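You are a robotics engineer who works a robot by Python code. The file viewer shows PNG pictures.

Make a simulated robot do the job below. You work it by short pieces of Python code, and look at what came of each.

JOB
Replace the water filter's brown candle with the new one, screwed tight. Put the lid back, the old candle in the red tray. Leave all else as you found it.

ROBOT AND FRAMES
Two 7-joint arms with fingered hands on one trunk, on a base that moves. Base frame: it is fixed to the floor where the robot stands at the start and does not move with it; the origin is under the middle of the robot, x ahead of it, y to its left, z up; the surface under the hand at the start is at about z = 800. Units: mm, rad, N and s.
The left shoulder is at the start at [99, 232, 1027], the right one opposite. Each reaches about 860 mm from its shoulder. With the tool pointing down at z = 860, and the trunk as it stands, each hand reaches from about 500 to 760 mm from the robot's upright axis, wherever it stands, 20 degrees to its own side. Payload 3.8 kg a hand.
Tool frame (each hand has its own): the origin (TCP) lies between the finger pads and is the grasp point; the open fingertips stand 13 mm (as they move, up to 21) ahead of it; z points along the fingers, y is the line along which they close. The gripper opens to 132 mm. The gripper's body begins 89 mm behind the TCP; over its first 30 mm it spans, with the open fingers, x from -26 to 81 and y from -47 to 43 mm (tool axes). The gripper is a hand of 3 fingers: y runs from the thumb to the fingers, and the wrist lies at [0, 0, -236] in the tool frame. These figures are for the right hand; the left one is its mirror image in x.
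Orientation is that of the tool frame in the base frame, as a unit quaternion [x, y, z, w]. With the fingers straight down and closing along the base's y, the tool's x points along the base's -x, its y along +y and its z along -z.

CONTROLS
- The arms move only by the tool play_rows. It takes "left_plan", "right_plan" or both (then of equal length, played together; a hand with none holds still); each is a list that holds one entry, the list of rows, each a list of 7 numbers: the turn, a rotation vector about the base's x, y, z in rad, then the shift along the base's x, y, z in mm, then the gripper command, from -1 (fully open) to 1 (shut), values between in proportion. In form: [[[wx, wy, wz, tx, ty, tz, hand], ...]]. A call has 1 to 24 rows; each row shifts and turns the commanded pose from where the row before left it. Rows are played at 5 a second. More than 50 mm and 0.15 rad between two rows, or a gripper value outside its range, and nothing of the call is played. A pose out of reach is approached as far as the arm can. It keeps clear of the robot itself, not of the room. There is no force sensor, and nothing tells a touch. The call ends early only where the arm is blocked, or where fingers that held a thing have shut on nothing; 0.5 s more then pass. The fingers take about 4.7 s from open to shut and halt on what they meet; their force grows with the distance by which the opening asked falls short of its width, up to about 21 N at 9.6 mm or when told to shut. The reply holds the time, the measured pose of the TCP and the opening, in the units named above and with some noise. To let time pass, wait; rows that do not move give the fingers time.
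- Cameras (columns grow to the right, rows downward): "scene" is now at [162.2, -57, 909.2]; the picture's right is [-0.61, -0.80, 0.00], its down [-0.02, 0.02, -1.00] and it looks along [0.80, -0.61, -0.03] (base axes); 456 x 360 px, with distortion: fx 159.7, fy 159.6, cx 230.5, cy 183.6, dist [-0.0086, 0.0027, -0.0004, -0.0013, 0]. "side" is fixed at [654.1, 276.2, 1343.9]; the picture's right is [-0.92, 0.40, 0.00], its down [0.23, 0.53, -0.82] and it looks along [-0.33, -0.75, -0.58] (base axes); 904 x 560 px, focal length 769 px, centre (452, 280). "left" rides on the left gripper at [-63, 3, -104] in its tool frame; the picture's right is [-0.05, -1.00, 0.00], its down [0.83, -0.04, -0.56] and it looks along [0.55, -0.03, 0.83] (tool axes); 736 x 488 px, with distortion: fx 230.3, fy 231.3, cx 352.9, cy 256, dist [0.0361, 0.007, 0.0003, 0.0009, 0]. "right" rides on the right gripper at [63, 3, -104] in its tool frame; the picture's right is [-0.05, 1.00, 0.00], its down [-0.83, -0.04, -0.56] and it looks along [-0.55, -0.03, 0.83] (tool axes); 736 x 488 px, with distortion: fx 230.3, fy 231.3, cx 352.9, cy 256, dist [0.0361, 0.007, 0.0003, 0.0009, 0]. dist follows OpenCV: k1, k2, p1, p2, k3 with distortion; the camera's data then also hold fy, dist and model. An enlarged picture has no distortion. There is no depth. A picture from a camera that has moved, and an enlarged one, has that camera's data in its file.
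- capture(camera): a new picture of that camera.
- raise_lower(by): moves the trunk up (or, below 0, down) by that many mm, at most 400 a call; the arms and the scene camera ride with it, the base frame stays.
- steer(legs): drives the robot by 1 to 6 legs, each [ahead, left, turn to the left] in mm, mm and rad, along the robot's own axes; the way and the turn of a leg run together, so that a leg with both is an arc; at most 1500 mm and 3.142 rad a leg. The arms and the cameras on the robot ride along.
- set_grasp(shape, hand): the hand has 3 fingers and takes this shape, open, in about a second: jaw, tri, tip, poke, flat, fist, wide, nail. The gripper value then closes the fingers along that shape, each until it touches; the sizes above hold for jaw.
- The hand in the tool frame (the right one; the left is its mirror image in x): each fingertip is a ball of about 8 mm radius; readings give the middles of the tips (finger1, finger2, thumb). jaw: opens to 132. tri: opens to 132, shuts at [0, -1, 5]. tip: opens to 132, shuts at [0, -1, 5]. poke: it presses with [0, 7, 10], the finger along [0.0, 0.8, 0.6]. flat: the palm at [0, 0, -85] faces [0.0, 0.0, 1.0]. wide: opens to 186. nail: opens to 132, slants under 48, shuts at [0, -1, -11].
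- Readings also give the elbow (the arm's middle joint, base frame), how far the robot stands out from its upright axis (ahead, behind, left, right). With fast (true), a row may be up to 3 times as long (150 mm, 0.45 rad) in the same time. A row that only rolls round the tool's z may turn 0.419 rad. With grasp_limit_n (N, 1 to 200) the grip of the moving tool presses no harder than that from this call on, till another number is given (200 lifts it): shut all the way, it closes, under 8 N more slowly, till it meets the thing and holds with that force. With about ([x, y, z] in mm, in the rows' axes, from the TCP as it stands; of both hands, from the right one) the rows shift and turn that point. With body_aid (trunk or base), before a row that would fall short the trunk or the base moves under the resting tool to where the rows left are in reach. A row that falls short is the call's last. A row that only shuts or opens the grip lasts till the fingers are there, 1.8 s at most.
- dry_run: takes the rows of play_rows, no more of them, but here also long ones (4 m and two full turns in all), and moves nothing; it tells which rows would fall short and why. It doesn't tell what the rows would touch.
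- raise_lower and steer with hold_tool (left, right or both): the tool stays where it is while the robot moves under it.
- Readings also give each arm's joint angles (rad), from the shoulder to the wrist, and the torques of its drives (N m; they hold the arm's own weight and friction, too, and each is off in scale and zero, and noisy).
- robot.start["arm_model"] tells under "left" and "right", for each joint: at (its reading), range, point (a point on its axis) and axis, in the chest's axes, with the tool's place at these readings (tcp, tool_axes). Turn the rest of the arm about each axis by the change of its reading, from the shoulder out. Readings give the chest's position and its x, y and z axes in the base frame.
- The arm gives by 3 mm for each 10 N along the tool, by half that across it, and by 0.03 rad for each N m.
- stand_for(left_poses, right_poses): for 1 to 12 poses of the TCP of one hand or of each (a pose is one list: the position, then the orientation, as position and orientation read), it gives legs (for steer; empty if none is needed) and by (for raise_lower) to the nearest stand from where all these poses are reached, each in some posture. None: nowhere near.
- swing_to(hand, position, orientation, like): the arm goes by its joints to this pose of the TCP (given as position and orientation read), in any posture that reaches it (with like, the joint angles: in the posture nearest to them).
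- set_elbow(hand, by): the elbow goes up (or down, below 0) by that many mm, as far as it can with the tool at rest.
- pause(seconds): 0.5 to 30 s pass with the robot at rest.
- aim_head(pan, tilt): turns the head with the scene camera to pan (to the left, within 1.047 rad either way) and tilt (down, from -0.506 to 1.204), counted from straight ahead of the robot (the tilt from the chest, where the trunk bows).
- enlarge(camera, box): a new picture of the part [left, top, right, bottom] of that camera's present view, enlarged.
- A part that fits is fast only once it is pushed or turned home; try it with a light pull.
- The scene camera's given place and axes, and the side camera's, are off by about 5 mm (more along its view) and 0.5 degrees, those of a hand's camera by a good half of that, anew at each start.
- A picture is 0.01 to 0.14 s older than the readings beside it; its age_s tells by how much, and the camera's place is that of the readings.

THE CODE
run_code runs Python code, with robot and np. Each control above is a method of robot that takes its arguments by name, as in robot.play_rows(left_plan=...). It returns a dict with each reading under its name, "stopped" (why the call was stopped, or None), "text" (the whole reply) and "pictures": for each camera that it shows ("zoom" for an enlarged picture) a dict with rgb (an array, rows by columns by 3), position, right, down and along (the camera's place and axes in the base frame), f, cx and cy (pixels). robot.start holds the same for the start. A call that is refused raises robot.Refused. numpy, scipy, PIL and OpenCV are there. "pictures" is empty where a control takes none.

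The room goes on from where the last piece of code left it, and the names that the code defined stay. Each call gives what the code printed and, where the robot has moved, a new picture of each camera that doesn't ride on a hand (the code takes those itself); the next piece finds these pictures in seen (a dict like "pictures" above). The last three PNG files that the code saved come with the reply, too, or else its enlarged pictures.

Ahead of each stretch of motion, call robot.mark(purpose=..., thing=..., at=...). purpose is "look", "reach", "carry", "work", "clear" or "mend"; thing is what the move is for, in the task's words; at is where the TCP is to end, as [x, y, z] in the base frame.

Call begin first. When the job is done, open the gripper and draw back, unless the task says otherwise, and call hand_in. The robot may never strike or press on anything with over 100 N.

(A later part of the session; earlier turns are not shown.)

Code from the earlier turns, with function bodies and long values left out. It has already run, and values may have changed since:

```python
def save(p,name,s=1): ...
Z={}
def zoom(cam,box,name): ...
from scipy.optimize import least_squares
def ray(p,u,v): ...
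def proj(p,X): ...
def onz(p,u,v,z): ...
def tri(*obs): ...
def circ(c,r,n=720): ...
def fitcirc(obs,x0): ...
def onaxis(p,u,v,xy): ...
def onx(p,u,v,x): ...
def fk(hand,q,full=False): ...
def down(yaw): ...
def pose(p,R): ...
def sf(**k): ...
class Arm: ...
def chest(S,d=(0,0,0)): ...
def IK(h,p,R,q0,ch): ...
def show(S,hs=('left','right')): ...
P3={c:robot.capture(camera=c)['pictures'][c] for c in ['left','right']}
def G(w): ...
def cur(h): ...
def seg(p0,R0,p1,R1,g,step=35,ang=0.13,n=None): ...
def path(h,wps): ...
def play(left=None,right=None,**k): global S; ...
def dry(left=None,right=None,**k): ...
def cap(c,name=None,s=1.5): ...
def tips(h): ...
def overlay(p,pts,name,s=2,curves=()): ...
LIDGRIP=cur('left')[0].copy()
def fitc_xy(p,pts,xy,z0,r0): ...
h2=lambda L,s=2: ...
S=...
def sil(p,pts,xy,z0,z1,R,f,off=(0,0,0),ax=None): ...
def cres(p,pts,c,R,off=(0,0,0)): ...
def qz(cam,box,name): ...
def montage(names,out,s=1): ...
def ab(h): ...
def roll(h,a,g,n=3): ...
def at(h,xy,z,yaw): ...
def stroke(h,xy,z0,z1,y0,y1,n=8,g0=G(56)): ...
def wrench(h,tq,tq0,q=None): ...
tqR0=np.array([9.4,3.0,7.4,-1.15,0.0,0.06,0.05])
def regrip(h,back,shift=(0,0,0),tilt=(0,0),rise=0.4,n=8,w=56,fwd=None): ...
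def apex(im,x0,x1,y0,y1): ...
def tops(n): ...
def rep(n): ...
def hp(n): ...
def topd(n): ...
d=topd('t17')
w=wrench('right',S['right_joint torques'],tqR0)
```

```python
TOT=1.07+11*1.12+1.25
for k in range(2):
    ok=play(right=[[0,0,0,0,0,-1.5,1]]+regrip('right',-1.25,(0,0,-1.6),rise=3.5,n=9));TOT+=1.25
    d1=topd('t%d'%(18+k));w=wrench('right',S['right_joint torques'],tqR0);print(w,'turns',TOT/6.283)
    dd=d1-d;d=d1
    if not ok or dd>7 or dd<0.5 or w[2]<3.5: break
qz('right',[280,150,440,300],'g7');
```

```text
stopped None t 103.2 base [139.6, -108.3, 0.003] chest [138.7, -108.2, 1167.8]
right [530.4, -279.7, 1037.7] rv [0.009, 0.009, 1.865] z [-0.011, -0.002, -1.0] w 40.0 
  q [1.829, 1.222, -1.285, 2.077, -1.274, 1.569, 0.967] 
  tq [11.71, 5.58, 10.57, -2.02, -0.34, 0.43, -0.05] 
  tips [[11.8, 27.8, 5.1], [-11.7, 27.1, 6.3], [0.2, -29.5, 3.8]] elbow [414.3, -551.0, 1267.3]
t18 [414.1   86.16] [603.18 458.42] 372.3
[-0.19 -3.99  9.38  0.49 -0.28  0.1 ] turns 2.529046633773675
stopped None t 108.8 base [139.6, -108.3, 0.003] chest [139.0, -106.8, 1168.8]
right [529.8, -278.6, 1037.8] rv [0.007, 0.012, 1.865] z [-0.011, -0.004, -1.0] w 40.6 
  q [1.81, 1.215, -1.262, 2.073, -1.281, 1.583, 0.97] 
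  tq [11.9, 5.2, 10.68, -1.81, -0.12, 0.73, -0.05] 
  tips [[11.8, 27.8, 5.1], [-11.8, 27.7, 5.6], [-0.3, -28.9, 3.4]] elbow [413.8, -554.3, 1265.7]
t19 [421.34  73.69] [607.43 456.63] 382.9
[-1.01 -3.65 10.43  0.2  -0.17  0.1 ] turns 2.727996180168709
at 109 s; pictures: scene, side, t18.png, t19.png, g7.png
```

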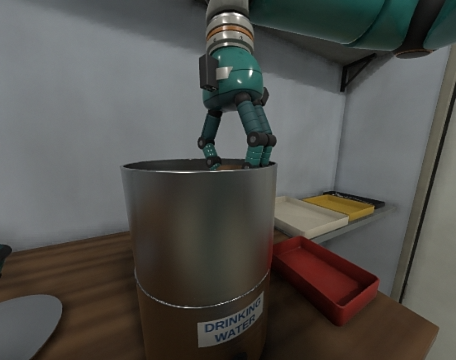

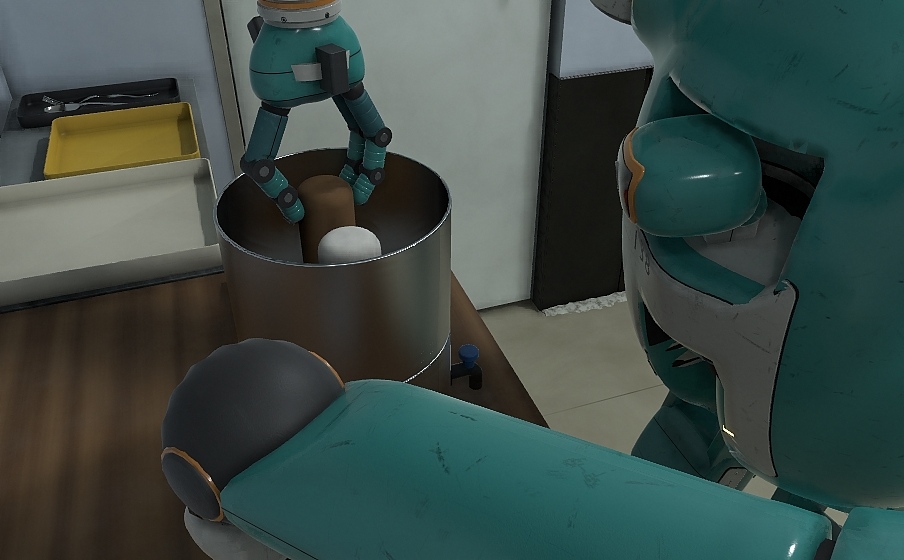

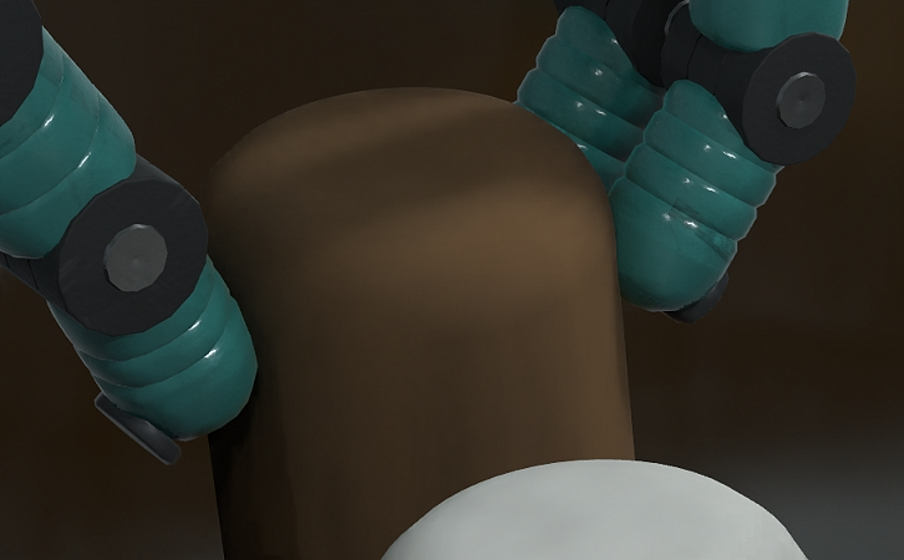

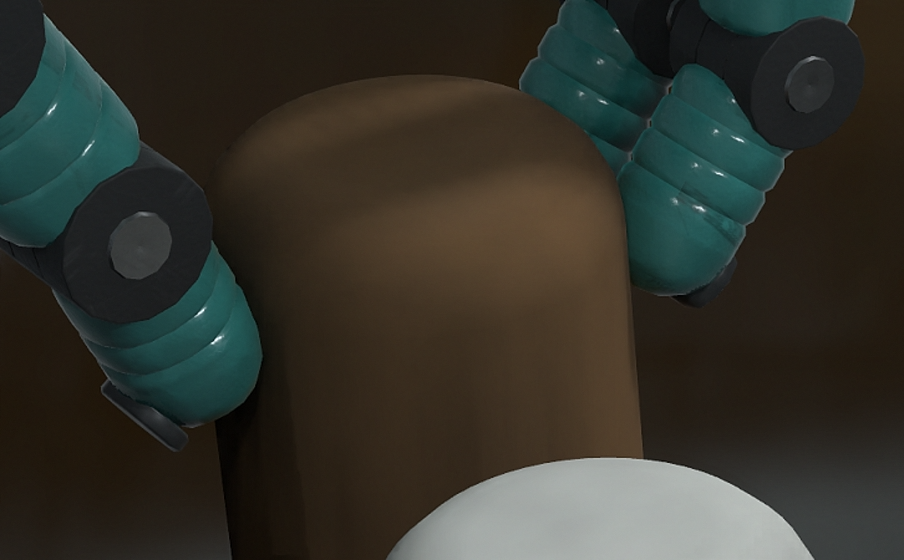

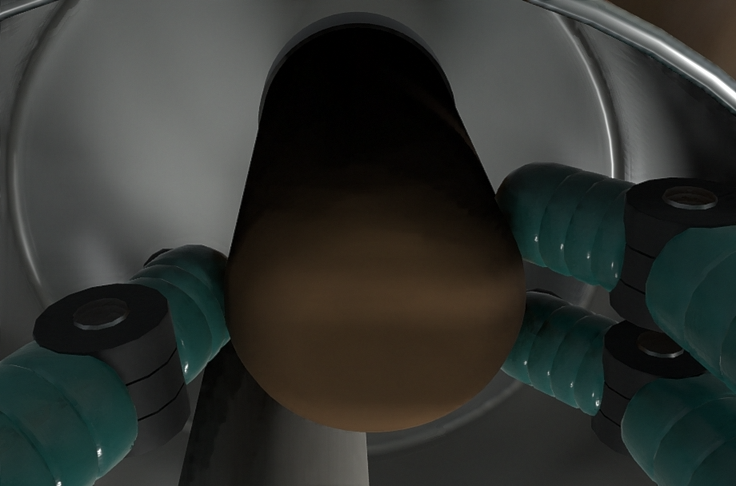

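```python
d=375.3
for k in range(2):
    ok=play(right=[[0,0,0,0,0,-2,1]]+regrip('right',-1.25,(0,0,-0.9),rise=3.0,n=9));TOT+=1.25
    d1=topd('t%d'%(20+k));w=wrench('right',S['right_joint torques'],tqR0);print(w,'turns',TOT/6.283)
    dd=d1-d;d=d1
    if not ok or dd>7 or dd<0.5 or w[2]<3.5: break
qz('right',[280,150,440,300],'g7');
```

```text
stopped None t 114.4 base [139.6, -108.3, 0.003] chest [138.8, -107.1, 1167.3]
right [529.7, -278.9, 1037.5] rv [0.007, 0.009, 1.867] z [-0.01, -0.003, -1.0] w 39.9 
  q [1.819, 1.222, -1.267, 2.077, -1.278, 1.578, 0.965] 
  tq [11.19, 5.49, 9.74, -2.51, -0.38, 0.86, -0.07] 
  tips [[11.8, 27.8, 5.1], [-11.3, 26.8, 5.2], [-0.3, -28.9, 3.4]] elbow [416.0, -554.0, 1265.0]
t20 [417.15  81.89] [599.48 458.84] 377.0
[ 1.41 -4.86  8.59  0.28  0.19  0.12] turns 2.9269457265637433
stopped None t 120.0 base [139.6, -108.3, 0.003] chest [139.4, -108.4, 1168.2]
right [530.9, -280.4, 1039.1] rv [0.007, 0.012, 1.867] z [-0.011, -0.004, -1.0] w 41.0 
  q [1.813, 1.216, -1.264, 2.068, -1.278, 1.583, 0.962] 
  tq [9.86, 3.54, 8.01, -1.11, -0.05, 0.04, 0.05] 
  tips [[11.8, 27.8, 5.1], [-11.9, 28.2, 5.3], [-0.3, -28.9, 3.4]] elbow [414.8, -553.9, 1269.9]
t21 [410.66  67.94] [600.22 459.44] 391.5
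[-0.63 -0.67  1.49  0.16 -0.2  -0.  ] turns 3.1258952729587777
at 120 s; pictures: scene, side, t20.png, t21.png, g7.png
```

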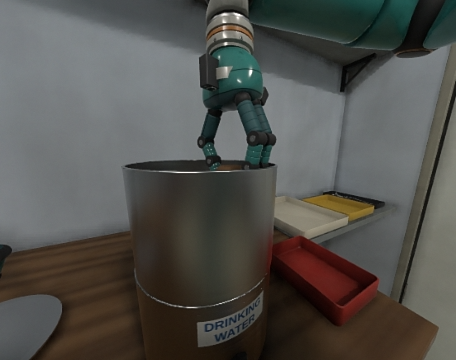

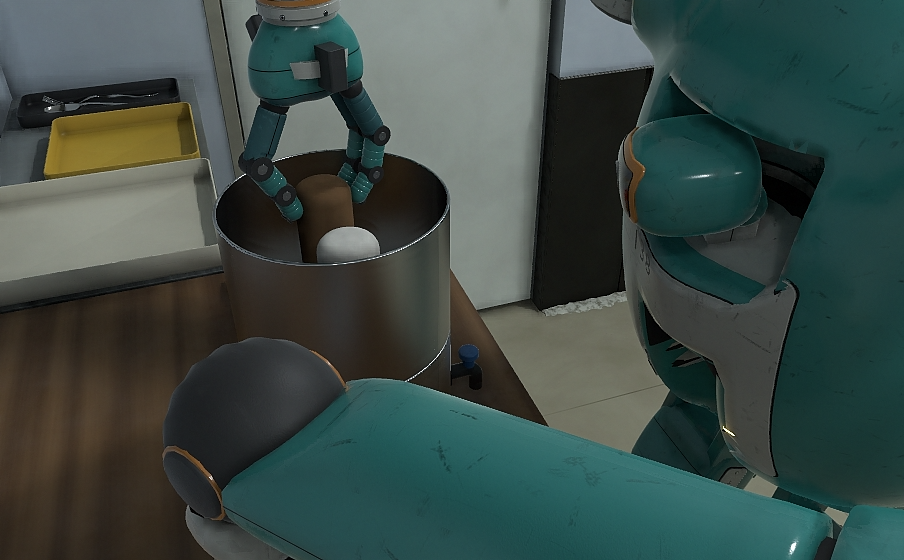

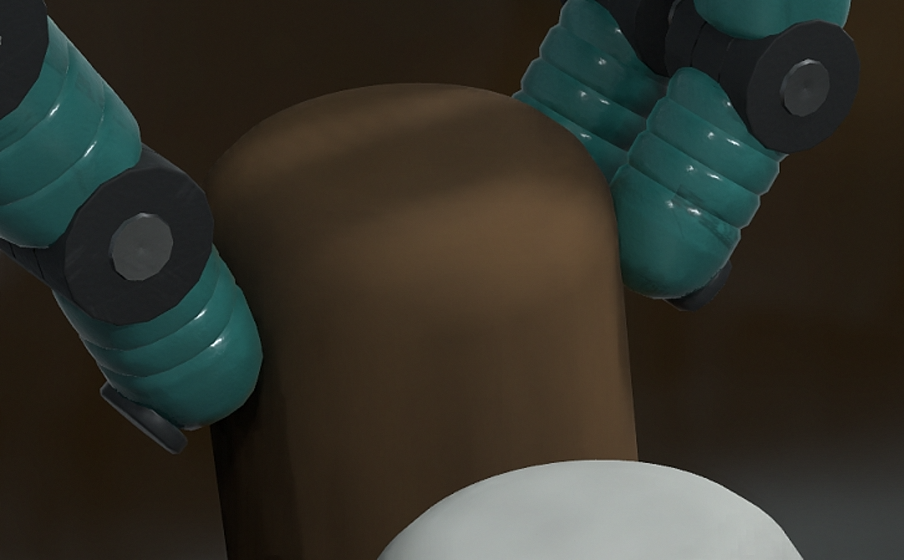

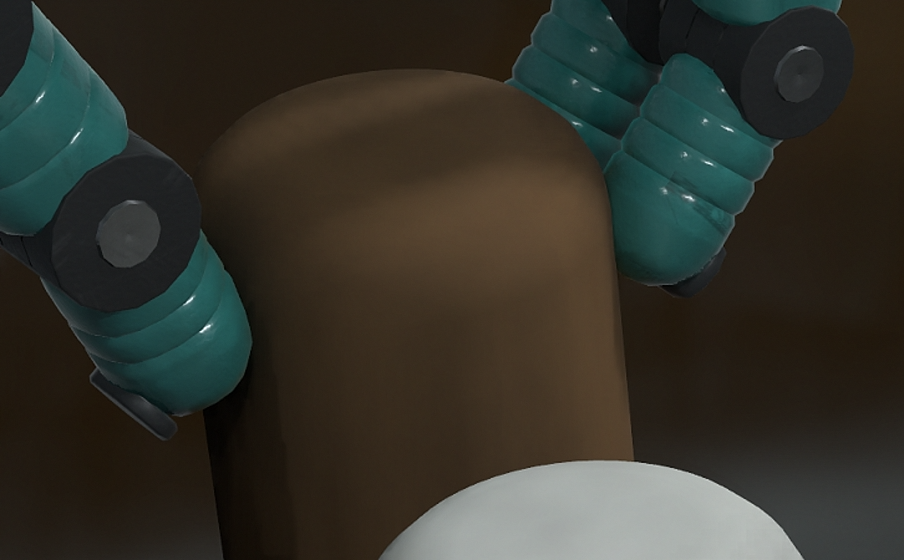

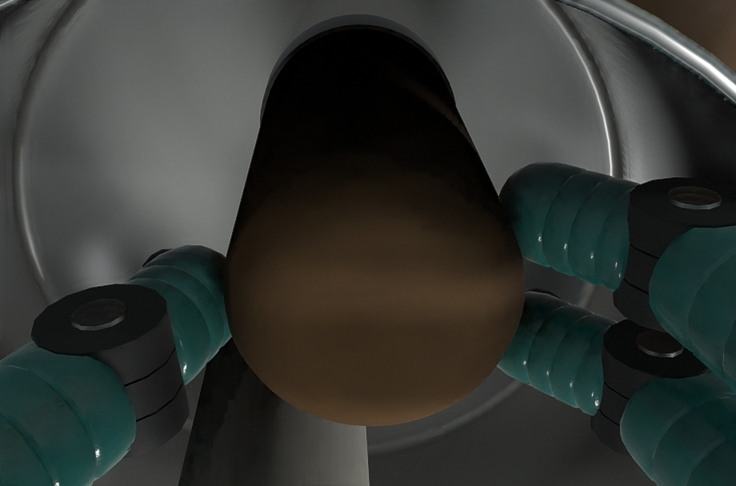

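```python
FREE=cur('right')
robot.mark(purpose='carry',thing='brown candle',at=[531,-280,1185])
play(right=[[0,0,0,0,0,6,1],[0,0,0,0,0,12,1]])
w=wrench('right',S['right_joint torques'],tqR0);print(w)
qz('side',[270,165,390,240],'t22');wa=apex(Z['t22']['rgb'],560,650,380,500);print(wa)
if w[2]<7:
    play(right=[[0,0,0,0,0,d,1] for d in (20,27,27,27,27)])
    cap('right','r5');qz('scene',[130,40,330,200],'old_out');save(Z['old_out'],'old_out.png',2)
```

```text
stopped None t 120.8 base [139.6, -108.3, 0.003] chest [139.3, -108.5, 1168.2]
right [529.1, -280.5, 1059.1] rv [0.007, 0.012, 1.865] z [-0.011, -0.004, -1.0] w 41.0 
  q [1.845, 1.222, -1.241, 2.053, -1.237, 1.62, 0.96] 
  tq [9.85, 3.26, 7.78, -1.14, -0.02, 0.05, 0.06] 
  tips [[11.8, 27.8, 5.1], [-11.9, 28.2, 5.3], [-0.3, -28.9, 3.4]] elbow [416.3, -554.0, 1275.3]
[-0.4  -0.19  1.11  0.05 -0.12 -0.01]
(np.float64(600.873379673846), np.float64(459.49877287563015))
stopped None t 122.3 base [139.6, -108.3, 0.003] chest [139.8, -106.9, 1166.8]
right [527.9, -280.8, 1188.3] rv [0.007, 0.012, 1.865] z [-0.011, -0.004, -1.0] w 41.0 
  q [2.086, 1.203, -1.173, 1.831, -1.033, 1.857, 0.904] 
  tq [9.3, 2.6, 7.1, -2.12, -0.08, 0.04, 0.07] 
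  tips [[11.8, 27.8, 5.1], [-11.9, 28.2, 5.3], [-0.3, -28.9, 3.4]] elbow [402.9, -532.5, 1329.1]
at 122 s; pictures: scene, side, t22.png, r5.png, old_out.png
```

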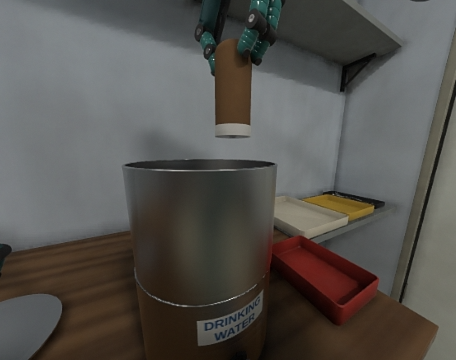

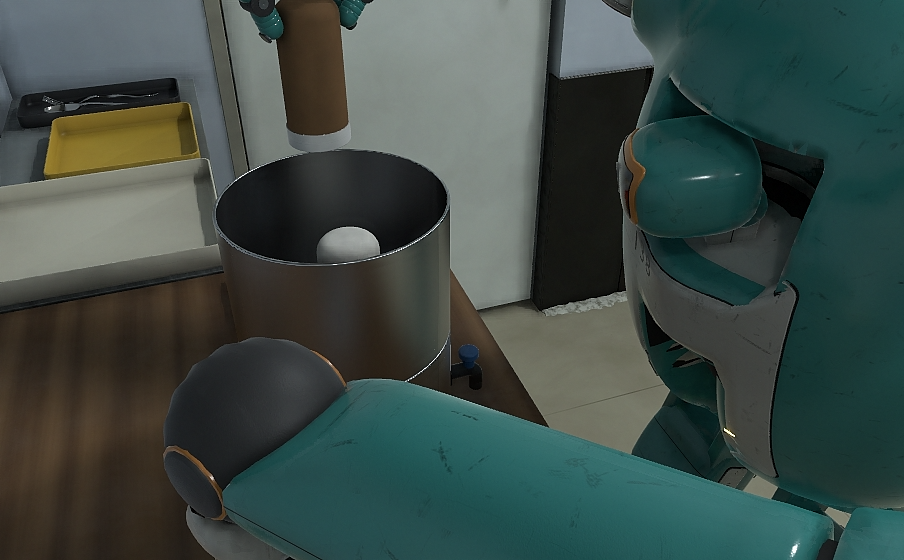

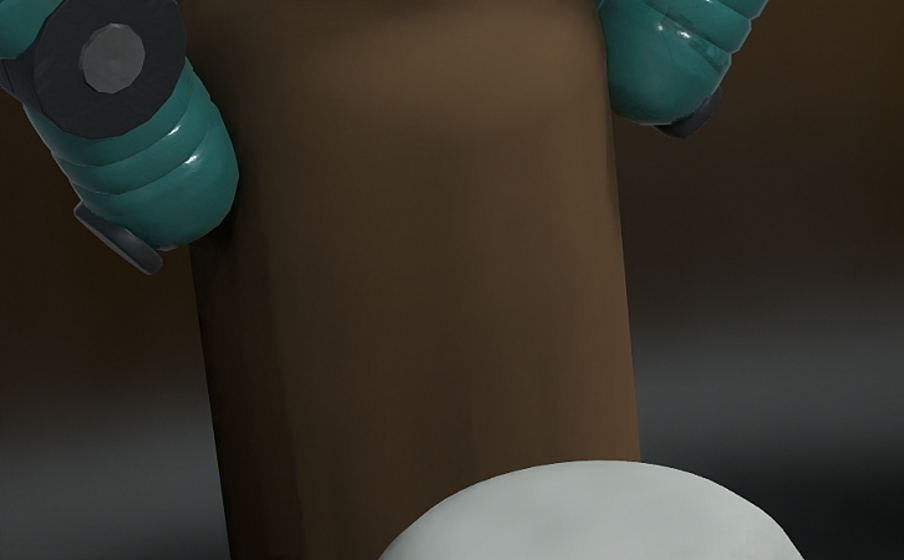

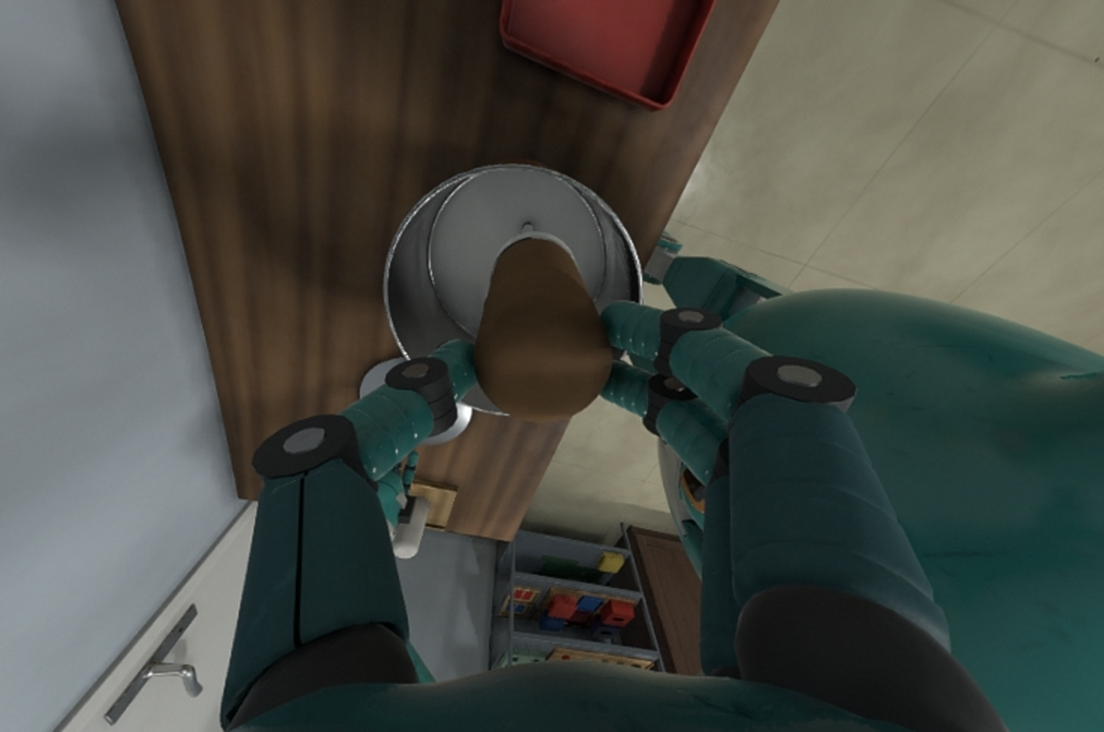

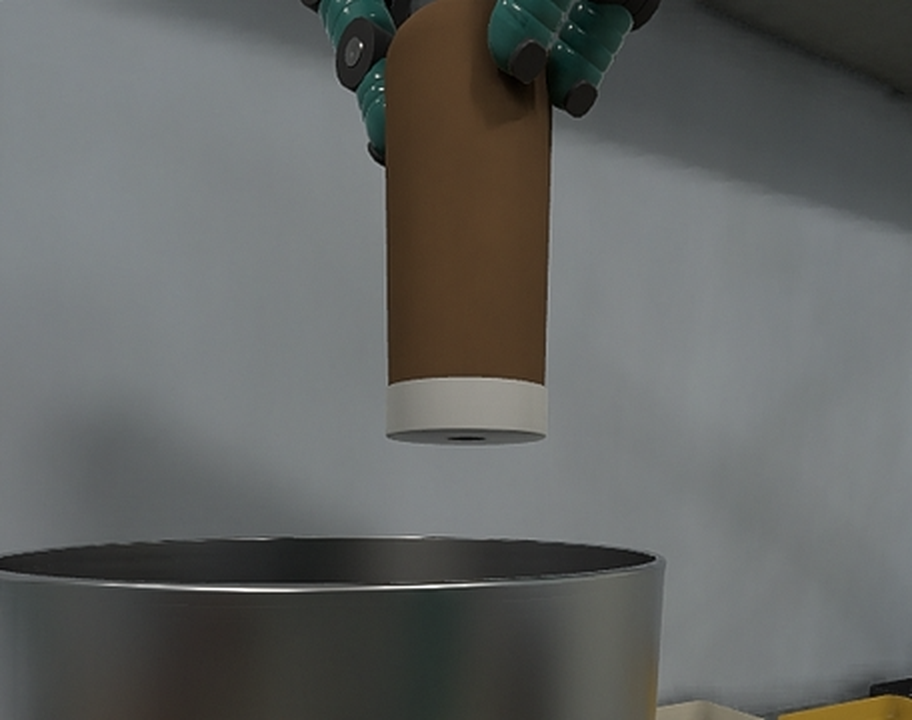

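```python
OUT=cur('right')
qz('scene',[170,60,300,175],'ref_scene');qz('side',[200,40,460,200],'ref_side');qz('side',[190,120,490,300],'ref_rim')
qz('right',[250,100,440,230],'stud0')
save(Z['ref_scene'],'ref_scene.png',2);save(Z['ref_side'],'ref_side.png');save(Z['stud0'],'stud0.png',1.5)
cs=np.array([onz(P3['right'],u/1.5,v/1.5,840) for u,v in [(501,149),(634,149),(607,325),(504,325)]]);print(cs,cs.mean(0))
N=np.array([618,320.])
rr=path('right',[([515,-400,1185],None,1),([497,-462,1110],None,1),([495,-468,930],None,1)])
lr=path('left',[([632,150,970],down(0.3),G(72)),([*N,985],down(0.9),G(72))])
print(len(rr),len(lr));dry(right=rr);dry(left=lr)
```

```text
[[ 402.28 -527.9   840.  ]
 [ 409.65 -401.36  840.  ]
 [ 588.6  -412.72  840.  ]
 [ 581.57 -542.04  840.  ]] [ 495.52 -471.01  840.  ]
13 9
every row is in reach
right fingertips at the last pose, as now bent (base frame): [[474.0, -487.0, 924.0], [467.0, -464.0, 924.0], [525.0, -459.0, 924.0]]
every row is in reach
left fingertips at the last pose, as now bent (base frame): [[597.0, 354.0, 978.0], [581.0, 336.0, 979.0], [650.0, 296.0, 981.0]]
at 122 s; pictures: scene, side, ref_scene.png, ref_side.png, stud0.png
```

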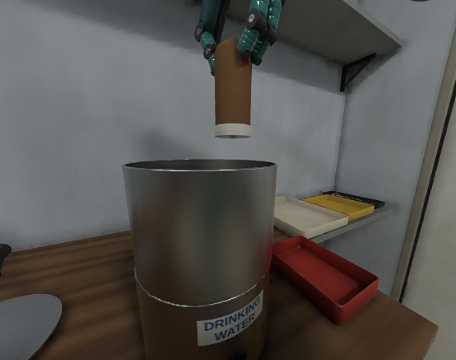

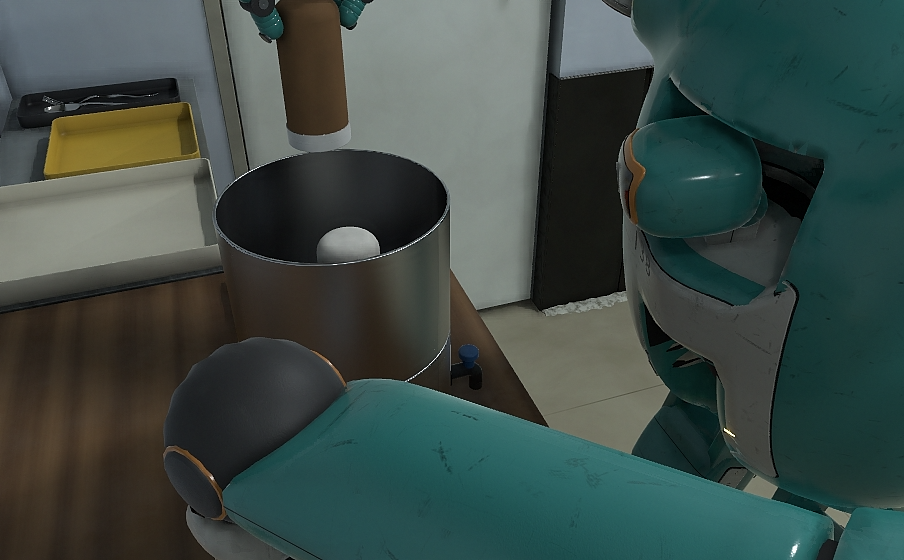

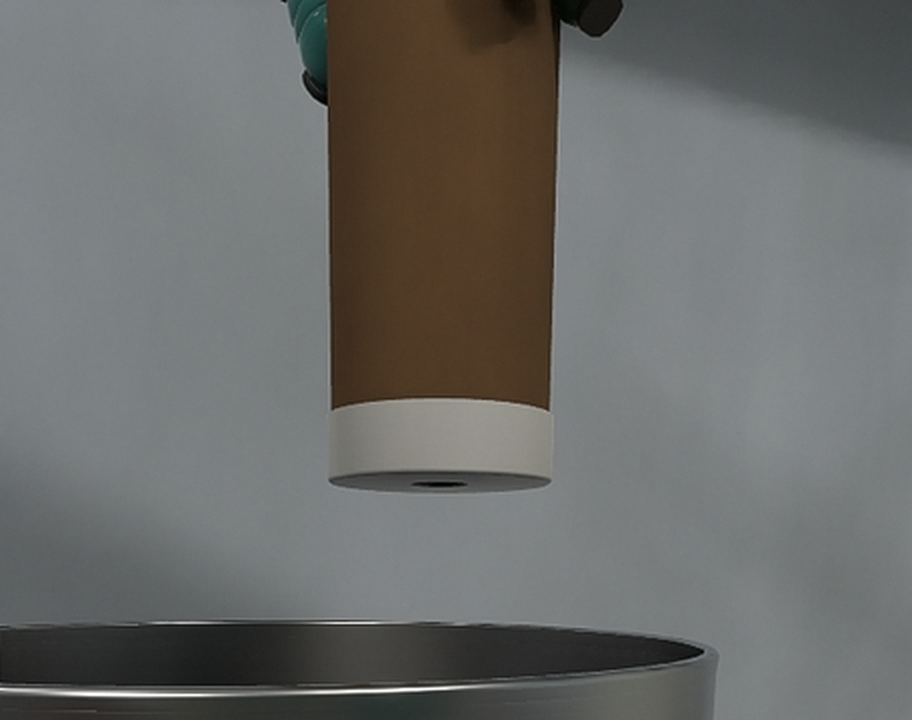

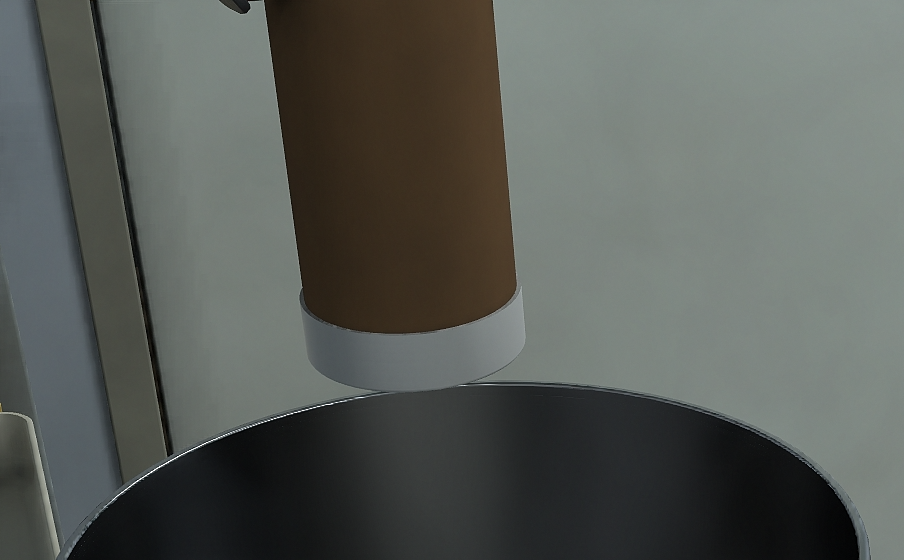

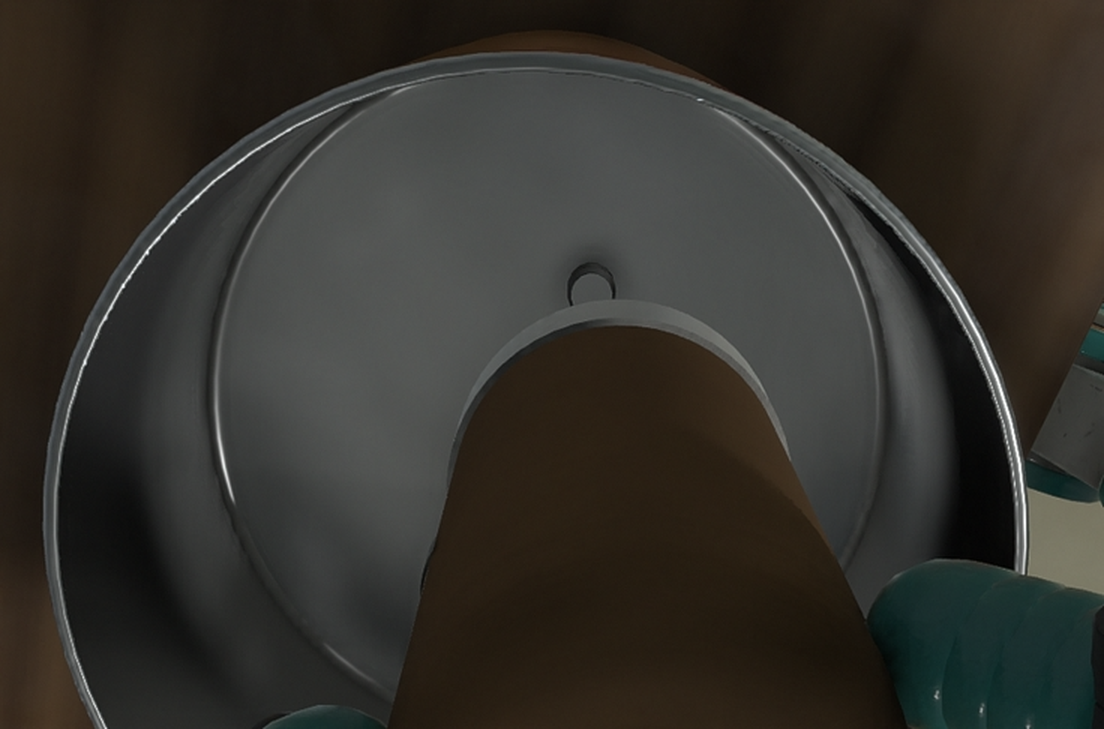

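```python
robot.mark(purpose='carry',thing='old candle to the red tray',at=[495,-469,901])
rr=path('right',[([515,-400,1185],None,1),([497,-462,1110],None,1),([495,-469,935],None,1),([495,-469,912],None,1,dict(n=2)),([495,-469,904],None,1,dict(n=1))])
lr=path('left',[([632,150,970],down(0.3),G(72),dict(n=6)),([*N,985],down(0.9),G(72),dict(n=8))])
play(left=lr,right=rr)
cap('left','l5');qz('scene',[260,190,400,340],'a');save(Z['a'],'a.png',2);cap('right','r6');
```

```text
stopped None t 125.8 base [139.6, -108.3, 0.003] chest [139.6, -106.8, 1167.1]
left [616.9, 320.3, 986.9] rv [-0.004, 0.0, 0.9] z [0.002, -0.004, -1.0] w 71.8 
  q [1.56, 1.539, -1.337, 1.588, -1.365, 1.487, -0.274] 
  tq [16.66, 7.94, 6.62, -1.87, -0.35, 0.04, -0.15] 
  tips [[-11.4, 43.9, 5.7], [11.9, 43.7, 5.0], [0.4, -45.2, 4.6]] elbow [330.6, 412.0, 1240.9]
right [498.1, -468.4, 903.2] rv [0.005, 0.014, 1.865] z [-0.01, -0.007, -1.0] w 41.0 
  q [1.436, 1.693, -1.445, 2.168, -1.524, 1.23, 0.501] 
  tq [5.85, 5.45, 6.97, -0.16, -0.1, -0.08, 0.05] 
  tips [[11.8, 27.8, 5.1], [-11.9, 28.2, 5.3], [-0.3, -28.9, 3.4]] elbow [282.7, -647.5, 1240.2]
at 126 s; pictures: scene, side, l5.png, a.png, r6.png
```

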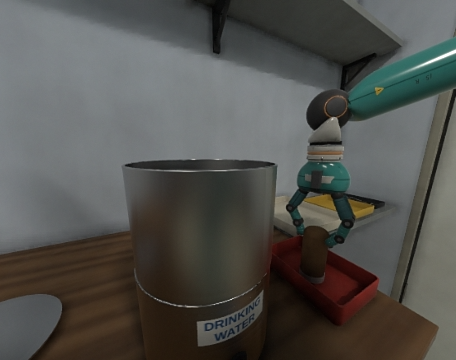

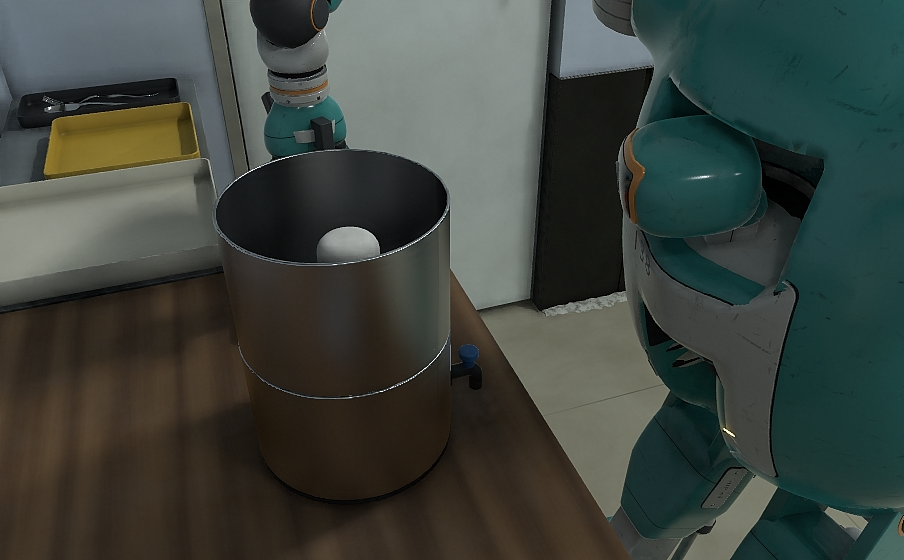

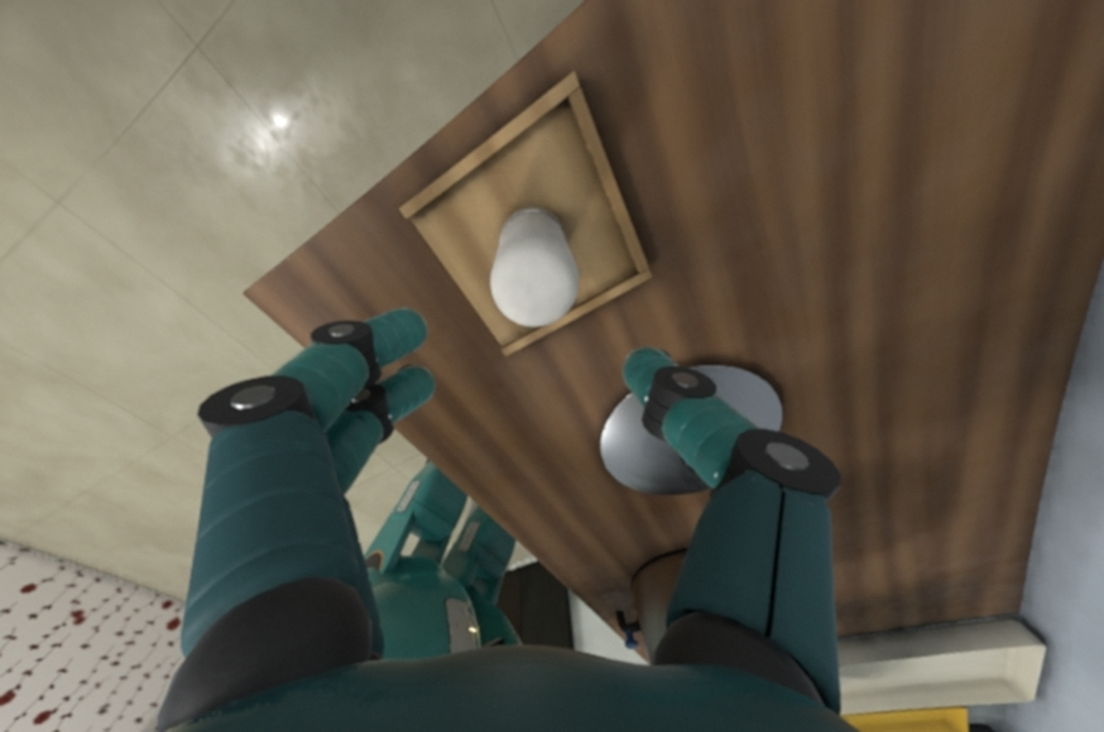

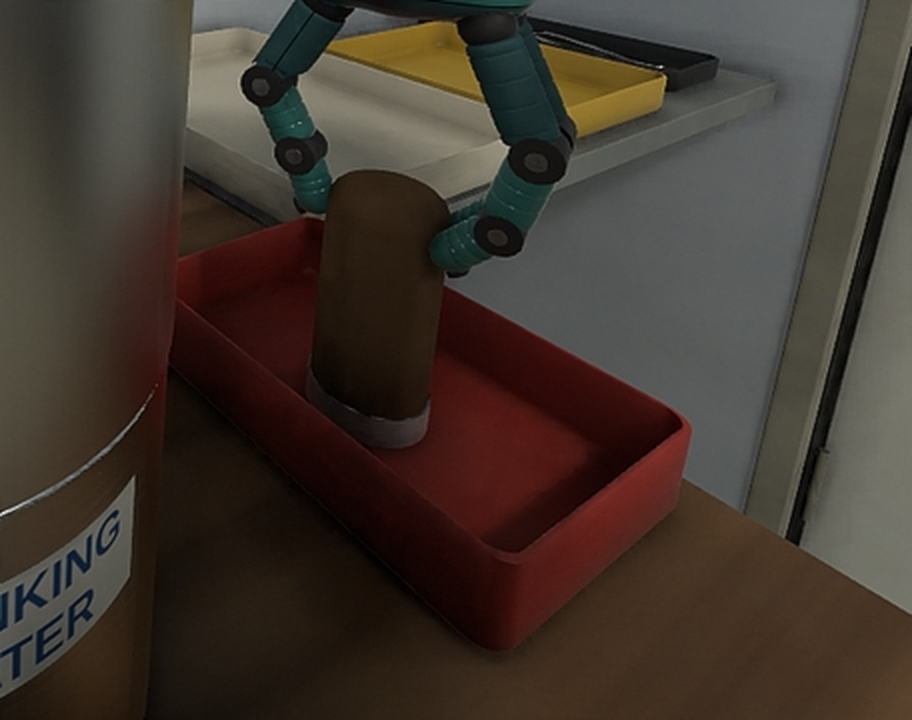

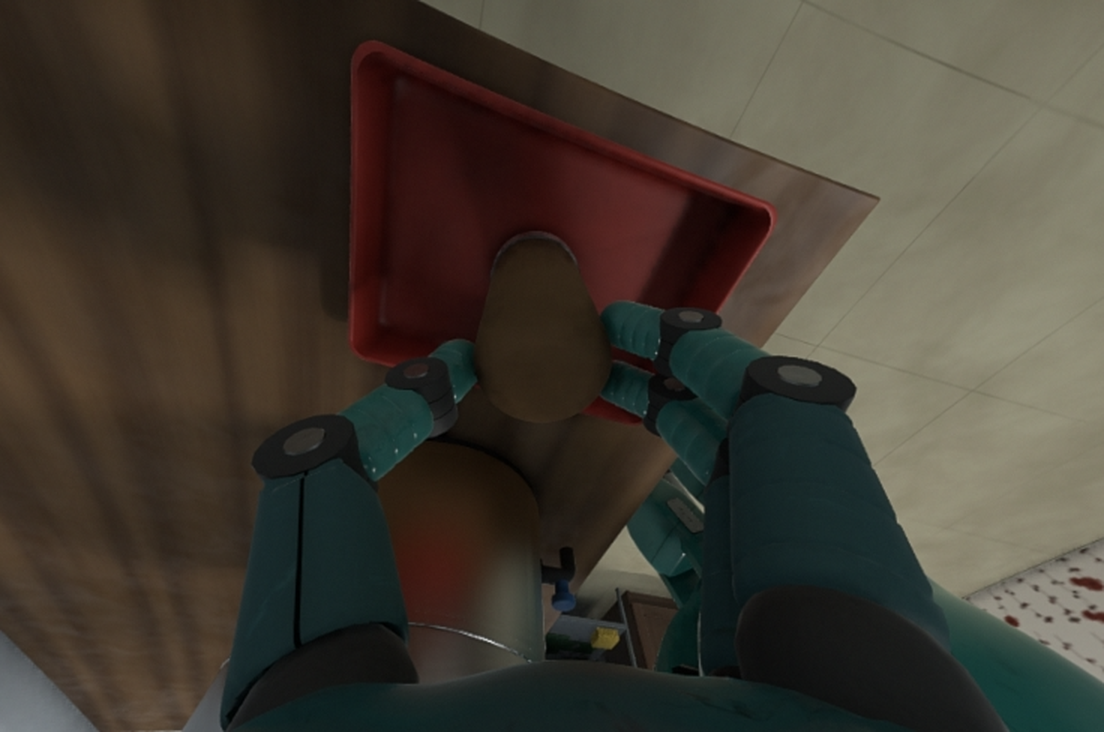

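```python
print(onaxis(Z['ref_scene'],220,241.5,OUT[0][:2])[0],OUT[0])
tq=np.array(S['right_joint torques'])
play(right=[[0,0,0,0,0,-4,1]])
print(wrench('right',S['right_joint torques'],tq))
p=qz('left',[290,120,420,235],'l5z')
```

```text
[ 526.76 -282.61 1090.43] [ 527.9 -280.8 1188.3]
stopped None t 126.2 base [139.6, -108.3, 0.003] chest [138.6, -107.0, 1167.7]
right [497.8, -467.3, 903.7] rv [0.005, 0.009, 1.865] z [-0.008, -0.004, -1.0] w 41.0 
  q [1.435, 1.691, -1.445, 2.168, -1.527, 1.229, 0.501] 
  tq [4.2, 4.05, 5.12, -0.29, -0.04, -0.2, -0.02] 
  tips [[11.8, 27.8, 5.1], [-11.9, 28.2, 5.3], [-0.3, -28.9, 3.4]] elbow [284.3, -644.9, 1241.4]
[ 1.52  0.26 -6.81  0.07  0.34  0.07]
at 126 s; pictures: scene, side, l5z.png
```

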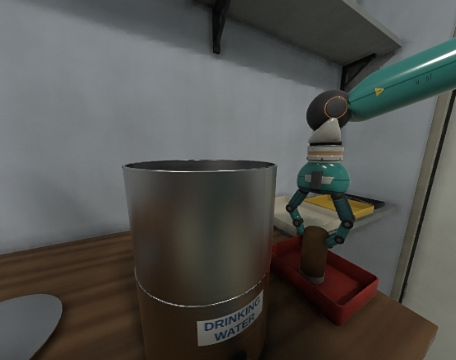

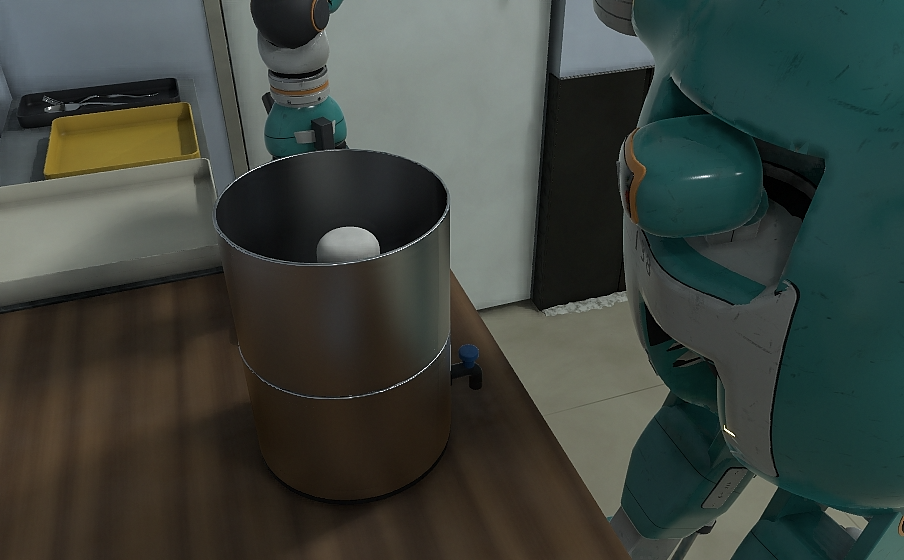

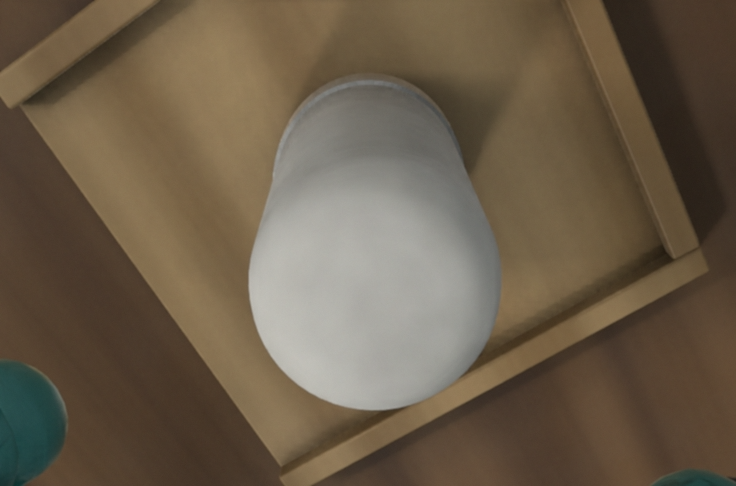

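```python
pts=[(249,285),(262,340),(305,390),(378,410),(445,389),(488,338),(502,278),(490,222),(263,220)]
s=least_squares(lambda x:sil(Z['l5z'],pts,x[:2],800,x[2],24,11.8),[618,320,919]);print(s.x,np.abs(s.fun).max())
s2=least_squares(lambda x:sil(Z['l5z'],pts,x[:2],800,918.5,24,11.8),[618,320]);print(s2.x,np.abs(s2.fun).max())
N=s2.x
robot.mark(purpose='clear',thing='old candle',at=[497,-468,965])
play(right=[[0,0,0,0,0,2,1],[0,0,0,0,0,0,G(72)]]+[[0,0,0,0,0,21,G(72)]]*3)
robot.mark(purpose='reach',thing='new candle',at=[*map(float,N),905])
play(left=path('left',[([*N,945],down(0.9),G(66),dict(n=2)),([*N,905],down(0.9),G(62),dict(n=2))]))
p=qz('left',[270,140,440,300],'l6z')
```

```text
[620.32 320.12 914.21] 0.22207986956818715
[621.3  321.65] 0.8881551632549076
stopped None t 128.7 base [139.6, -108.3, 0.003] chest [139.2, -107.0, 1168.1]
right [495.7, -468.0, 963.4] rv [0.005, 0.012, 1.865] z [-0.009, -0.006, -1.0] w 70.8 
  q [1.522, 1.754, -1.351, 2.18, -1.396, 1.368, 0.468] 
  tq [5.98, 4.46, 7.18, -0.47, 0.01, 0.14, 0.05] 
  tips [[12.1, 44.3, 5.2], [-12.0, 44.0, 5.9], [-0.2, -44.7, 4.3]] elbow [267.7, -645.4, 1257.0]
stopped None t 129.9 base [139.6, -108.3, 0.003] chest [139.6, -107.0, 1167.7]
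left [623.2, 318.5, 904.2] rv [-0.004, 0.002, 0.9] z [-0.0, -0.004, -1.0] w 61.6 
  q [1.456, 1.473, -1.415, 1.569, -1.419, 1.304, -0.269] 
  tq [15.91, 9.66, 6.88, -1.75, -0.31, 0.04, -0.18] 
  tips [[-12.0, 39.2, 5.4], [12.4, 39.9, 5.2], [0.0, -40.3, 4.2]] elbow [346.7, 408.6, 1213.5]
at 130 s; pictures: scene, side, l6z.png
```

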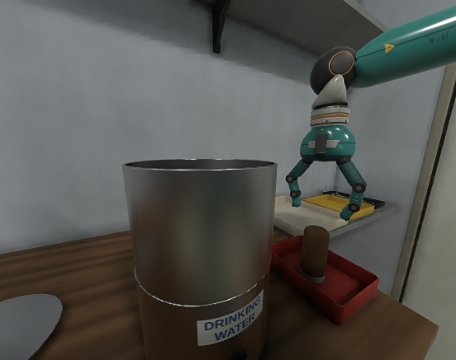

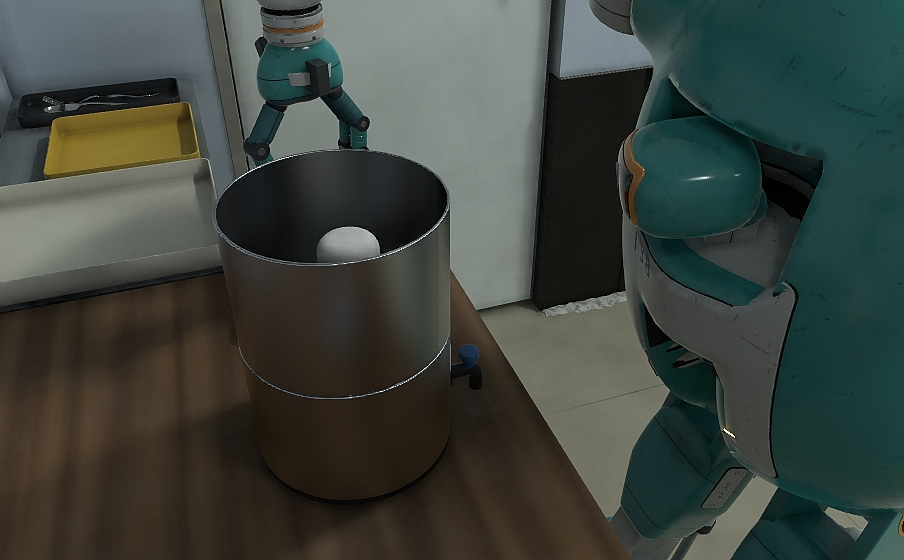

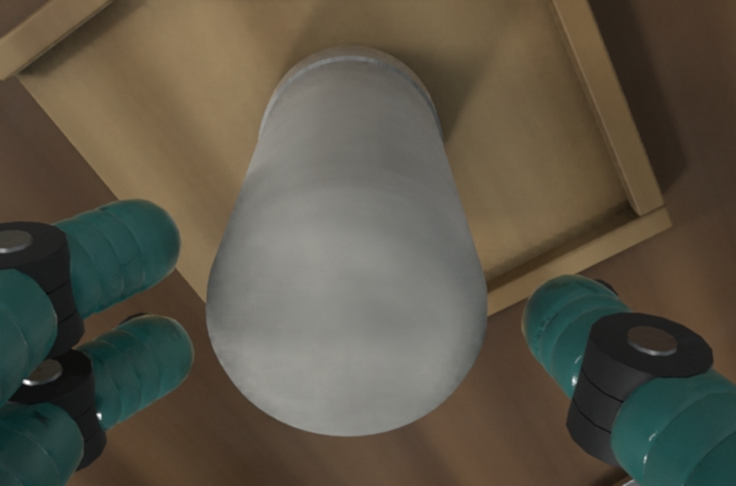

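```python
pts=[(206,308),(222,368),(270,418),(345,436),(420,417),(470,366),(488,305),(476,240),(222,235),(245,175),(457,178)]
s=least_squares(lambda x:sil(Z['l6z'],pts,x[:2],800,x[2],24,11.8),[618,320,919]);print(s.x,np.abs(s.fun).max())
p,R=cur('left');print('in tool',R.inv().apply(s.x-p))
# visual tip centres in the tool frame
for uv in [(137,240),(155,352),(567,320)]:
    print(R.inv().apply(onz(Z['l6z'],*uv,p[2]-5)-p))
print(R.inv().apply(onz(Z['l6z'],*uv,p[2]-5)-p))
print('knob in tool',down(0).inv().apply(onz(Z['l2'],526/1.5,367/1.5,1091)-LIDGRIP))
```

```text
[621.04 319.83 915.67] 0.4714615228614232
in tool [  0.34   2.48 -11.47]
[-9.11 38.14  4.86]
[13.45 37.63  4.94]
[  2.81 -37.1    5.11]
[  2.81 -37.1    5.11]
knob in tool [ 0.68 -0.36 -1.1 ]
at 130 s; pictures: none, as the robot has not moved
```

```python
d=R.apply([-1.3,1.8,0])
play(left=[[0,0,0,float(d[0]),float(d[1]),0,G(56)],[0,0,0,0,0,0,1]])
qz('left',[270,140,440,300],'l7z');
```

```text
stopped None t 131.7 base [139.6, -108.3, 0.003] chest [139.7, -106.9, 1167.6]
left [622.0, 320.8, 903.4] rv [-0.004, 0.002, 0.9] z [-0.0, -0.004, -1.0] w 40.0 
  q [1.452, 1.473, -1.415, 1.564, -1.419, 1.302, -0.276] 
  tq [16.35, 9.98, 7.14, -1.95, -0.3, 0.07, -0.19] 
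  tips [[-11.9, 28.6, 4.9], [11.8, 26.7, 4.8], [0.3, -28.9, 4.6]] elbow [345.3, 407.1, 1212.7]
at 132 s; pictures: scene, side, l7z.png
```

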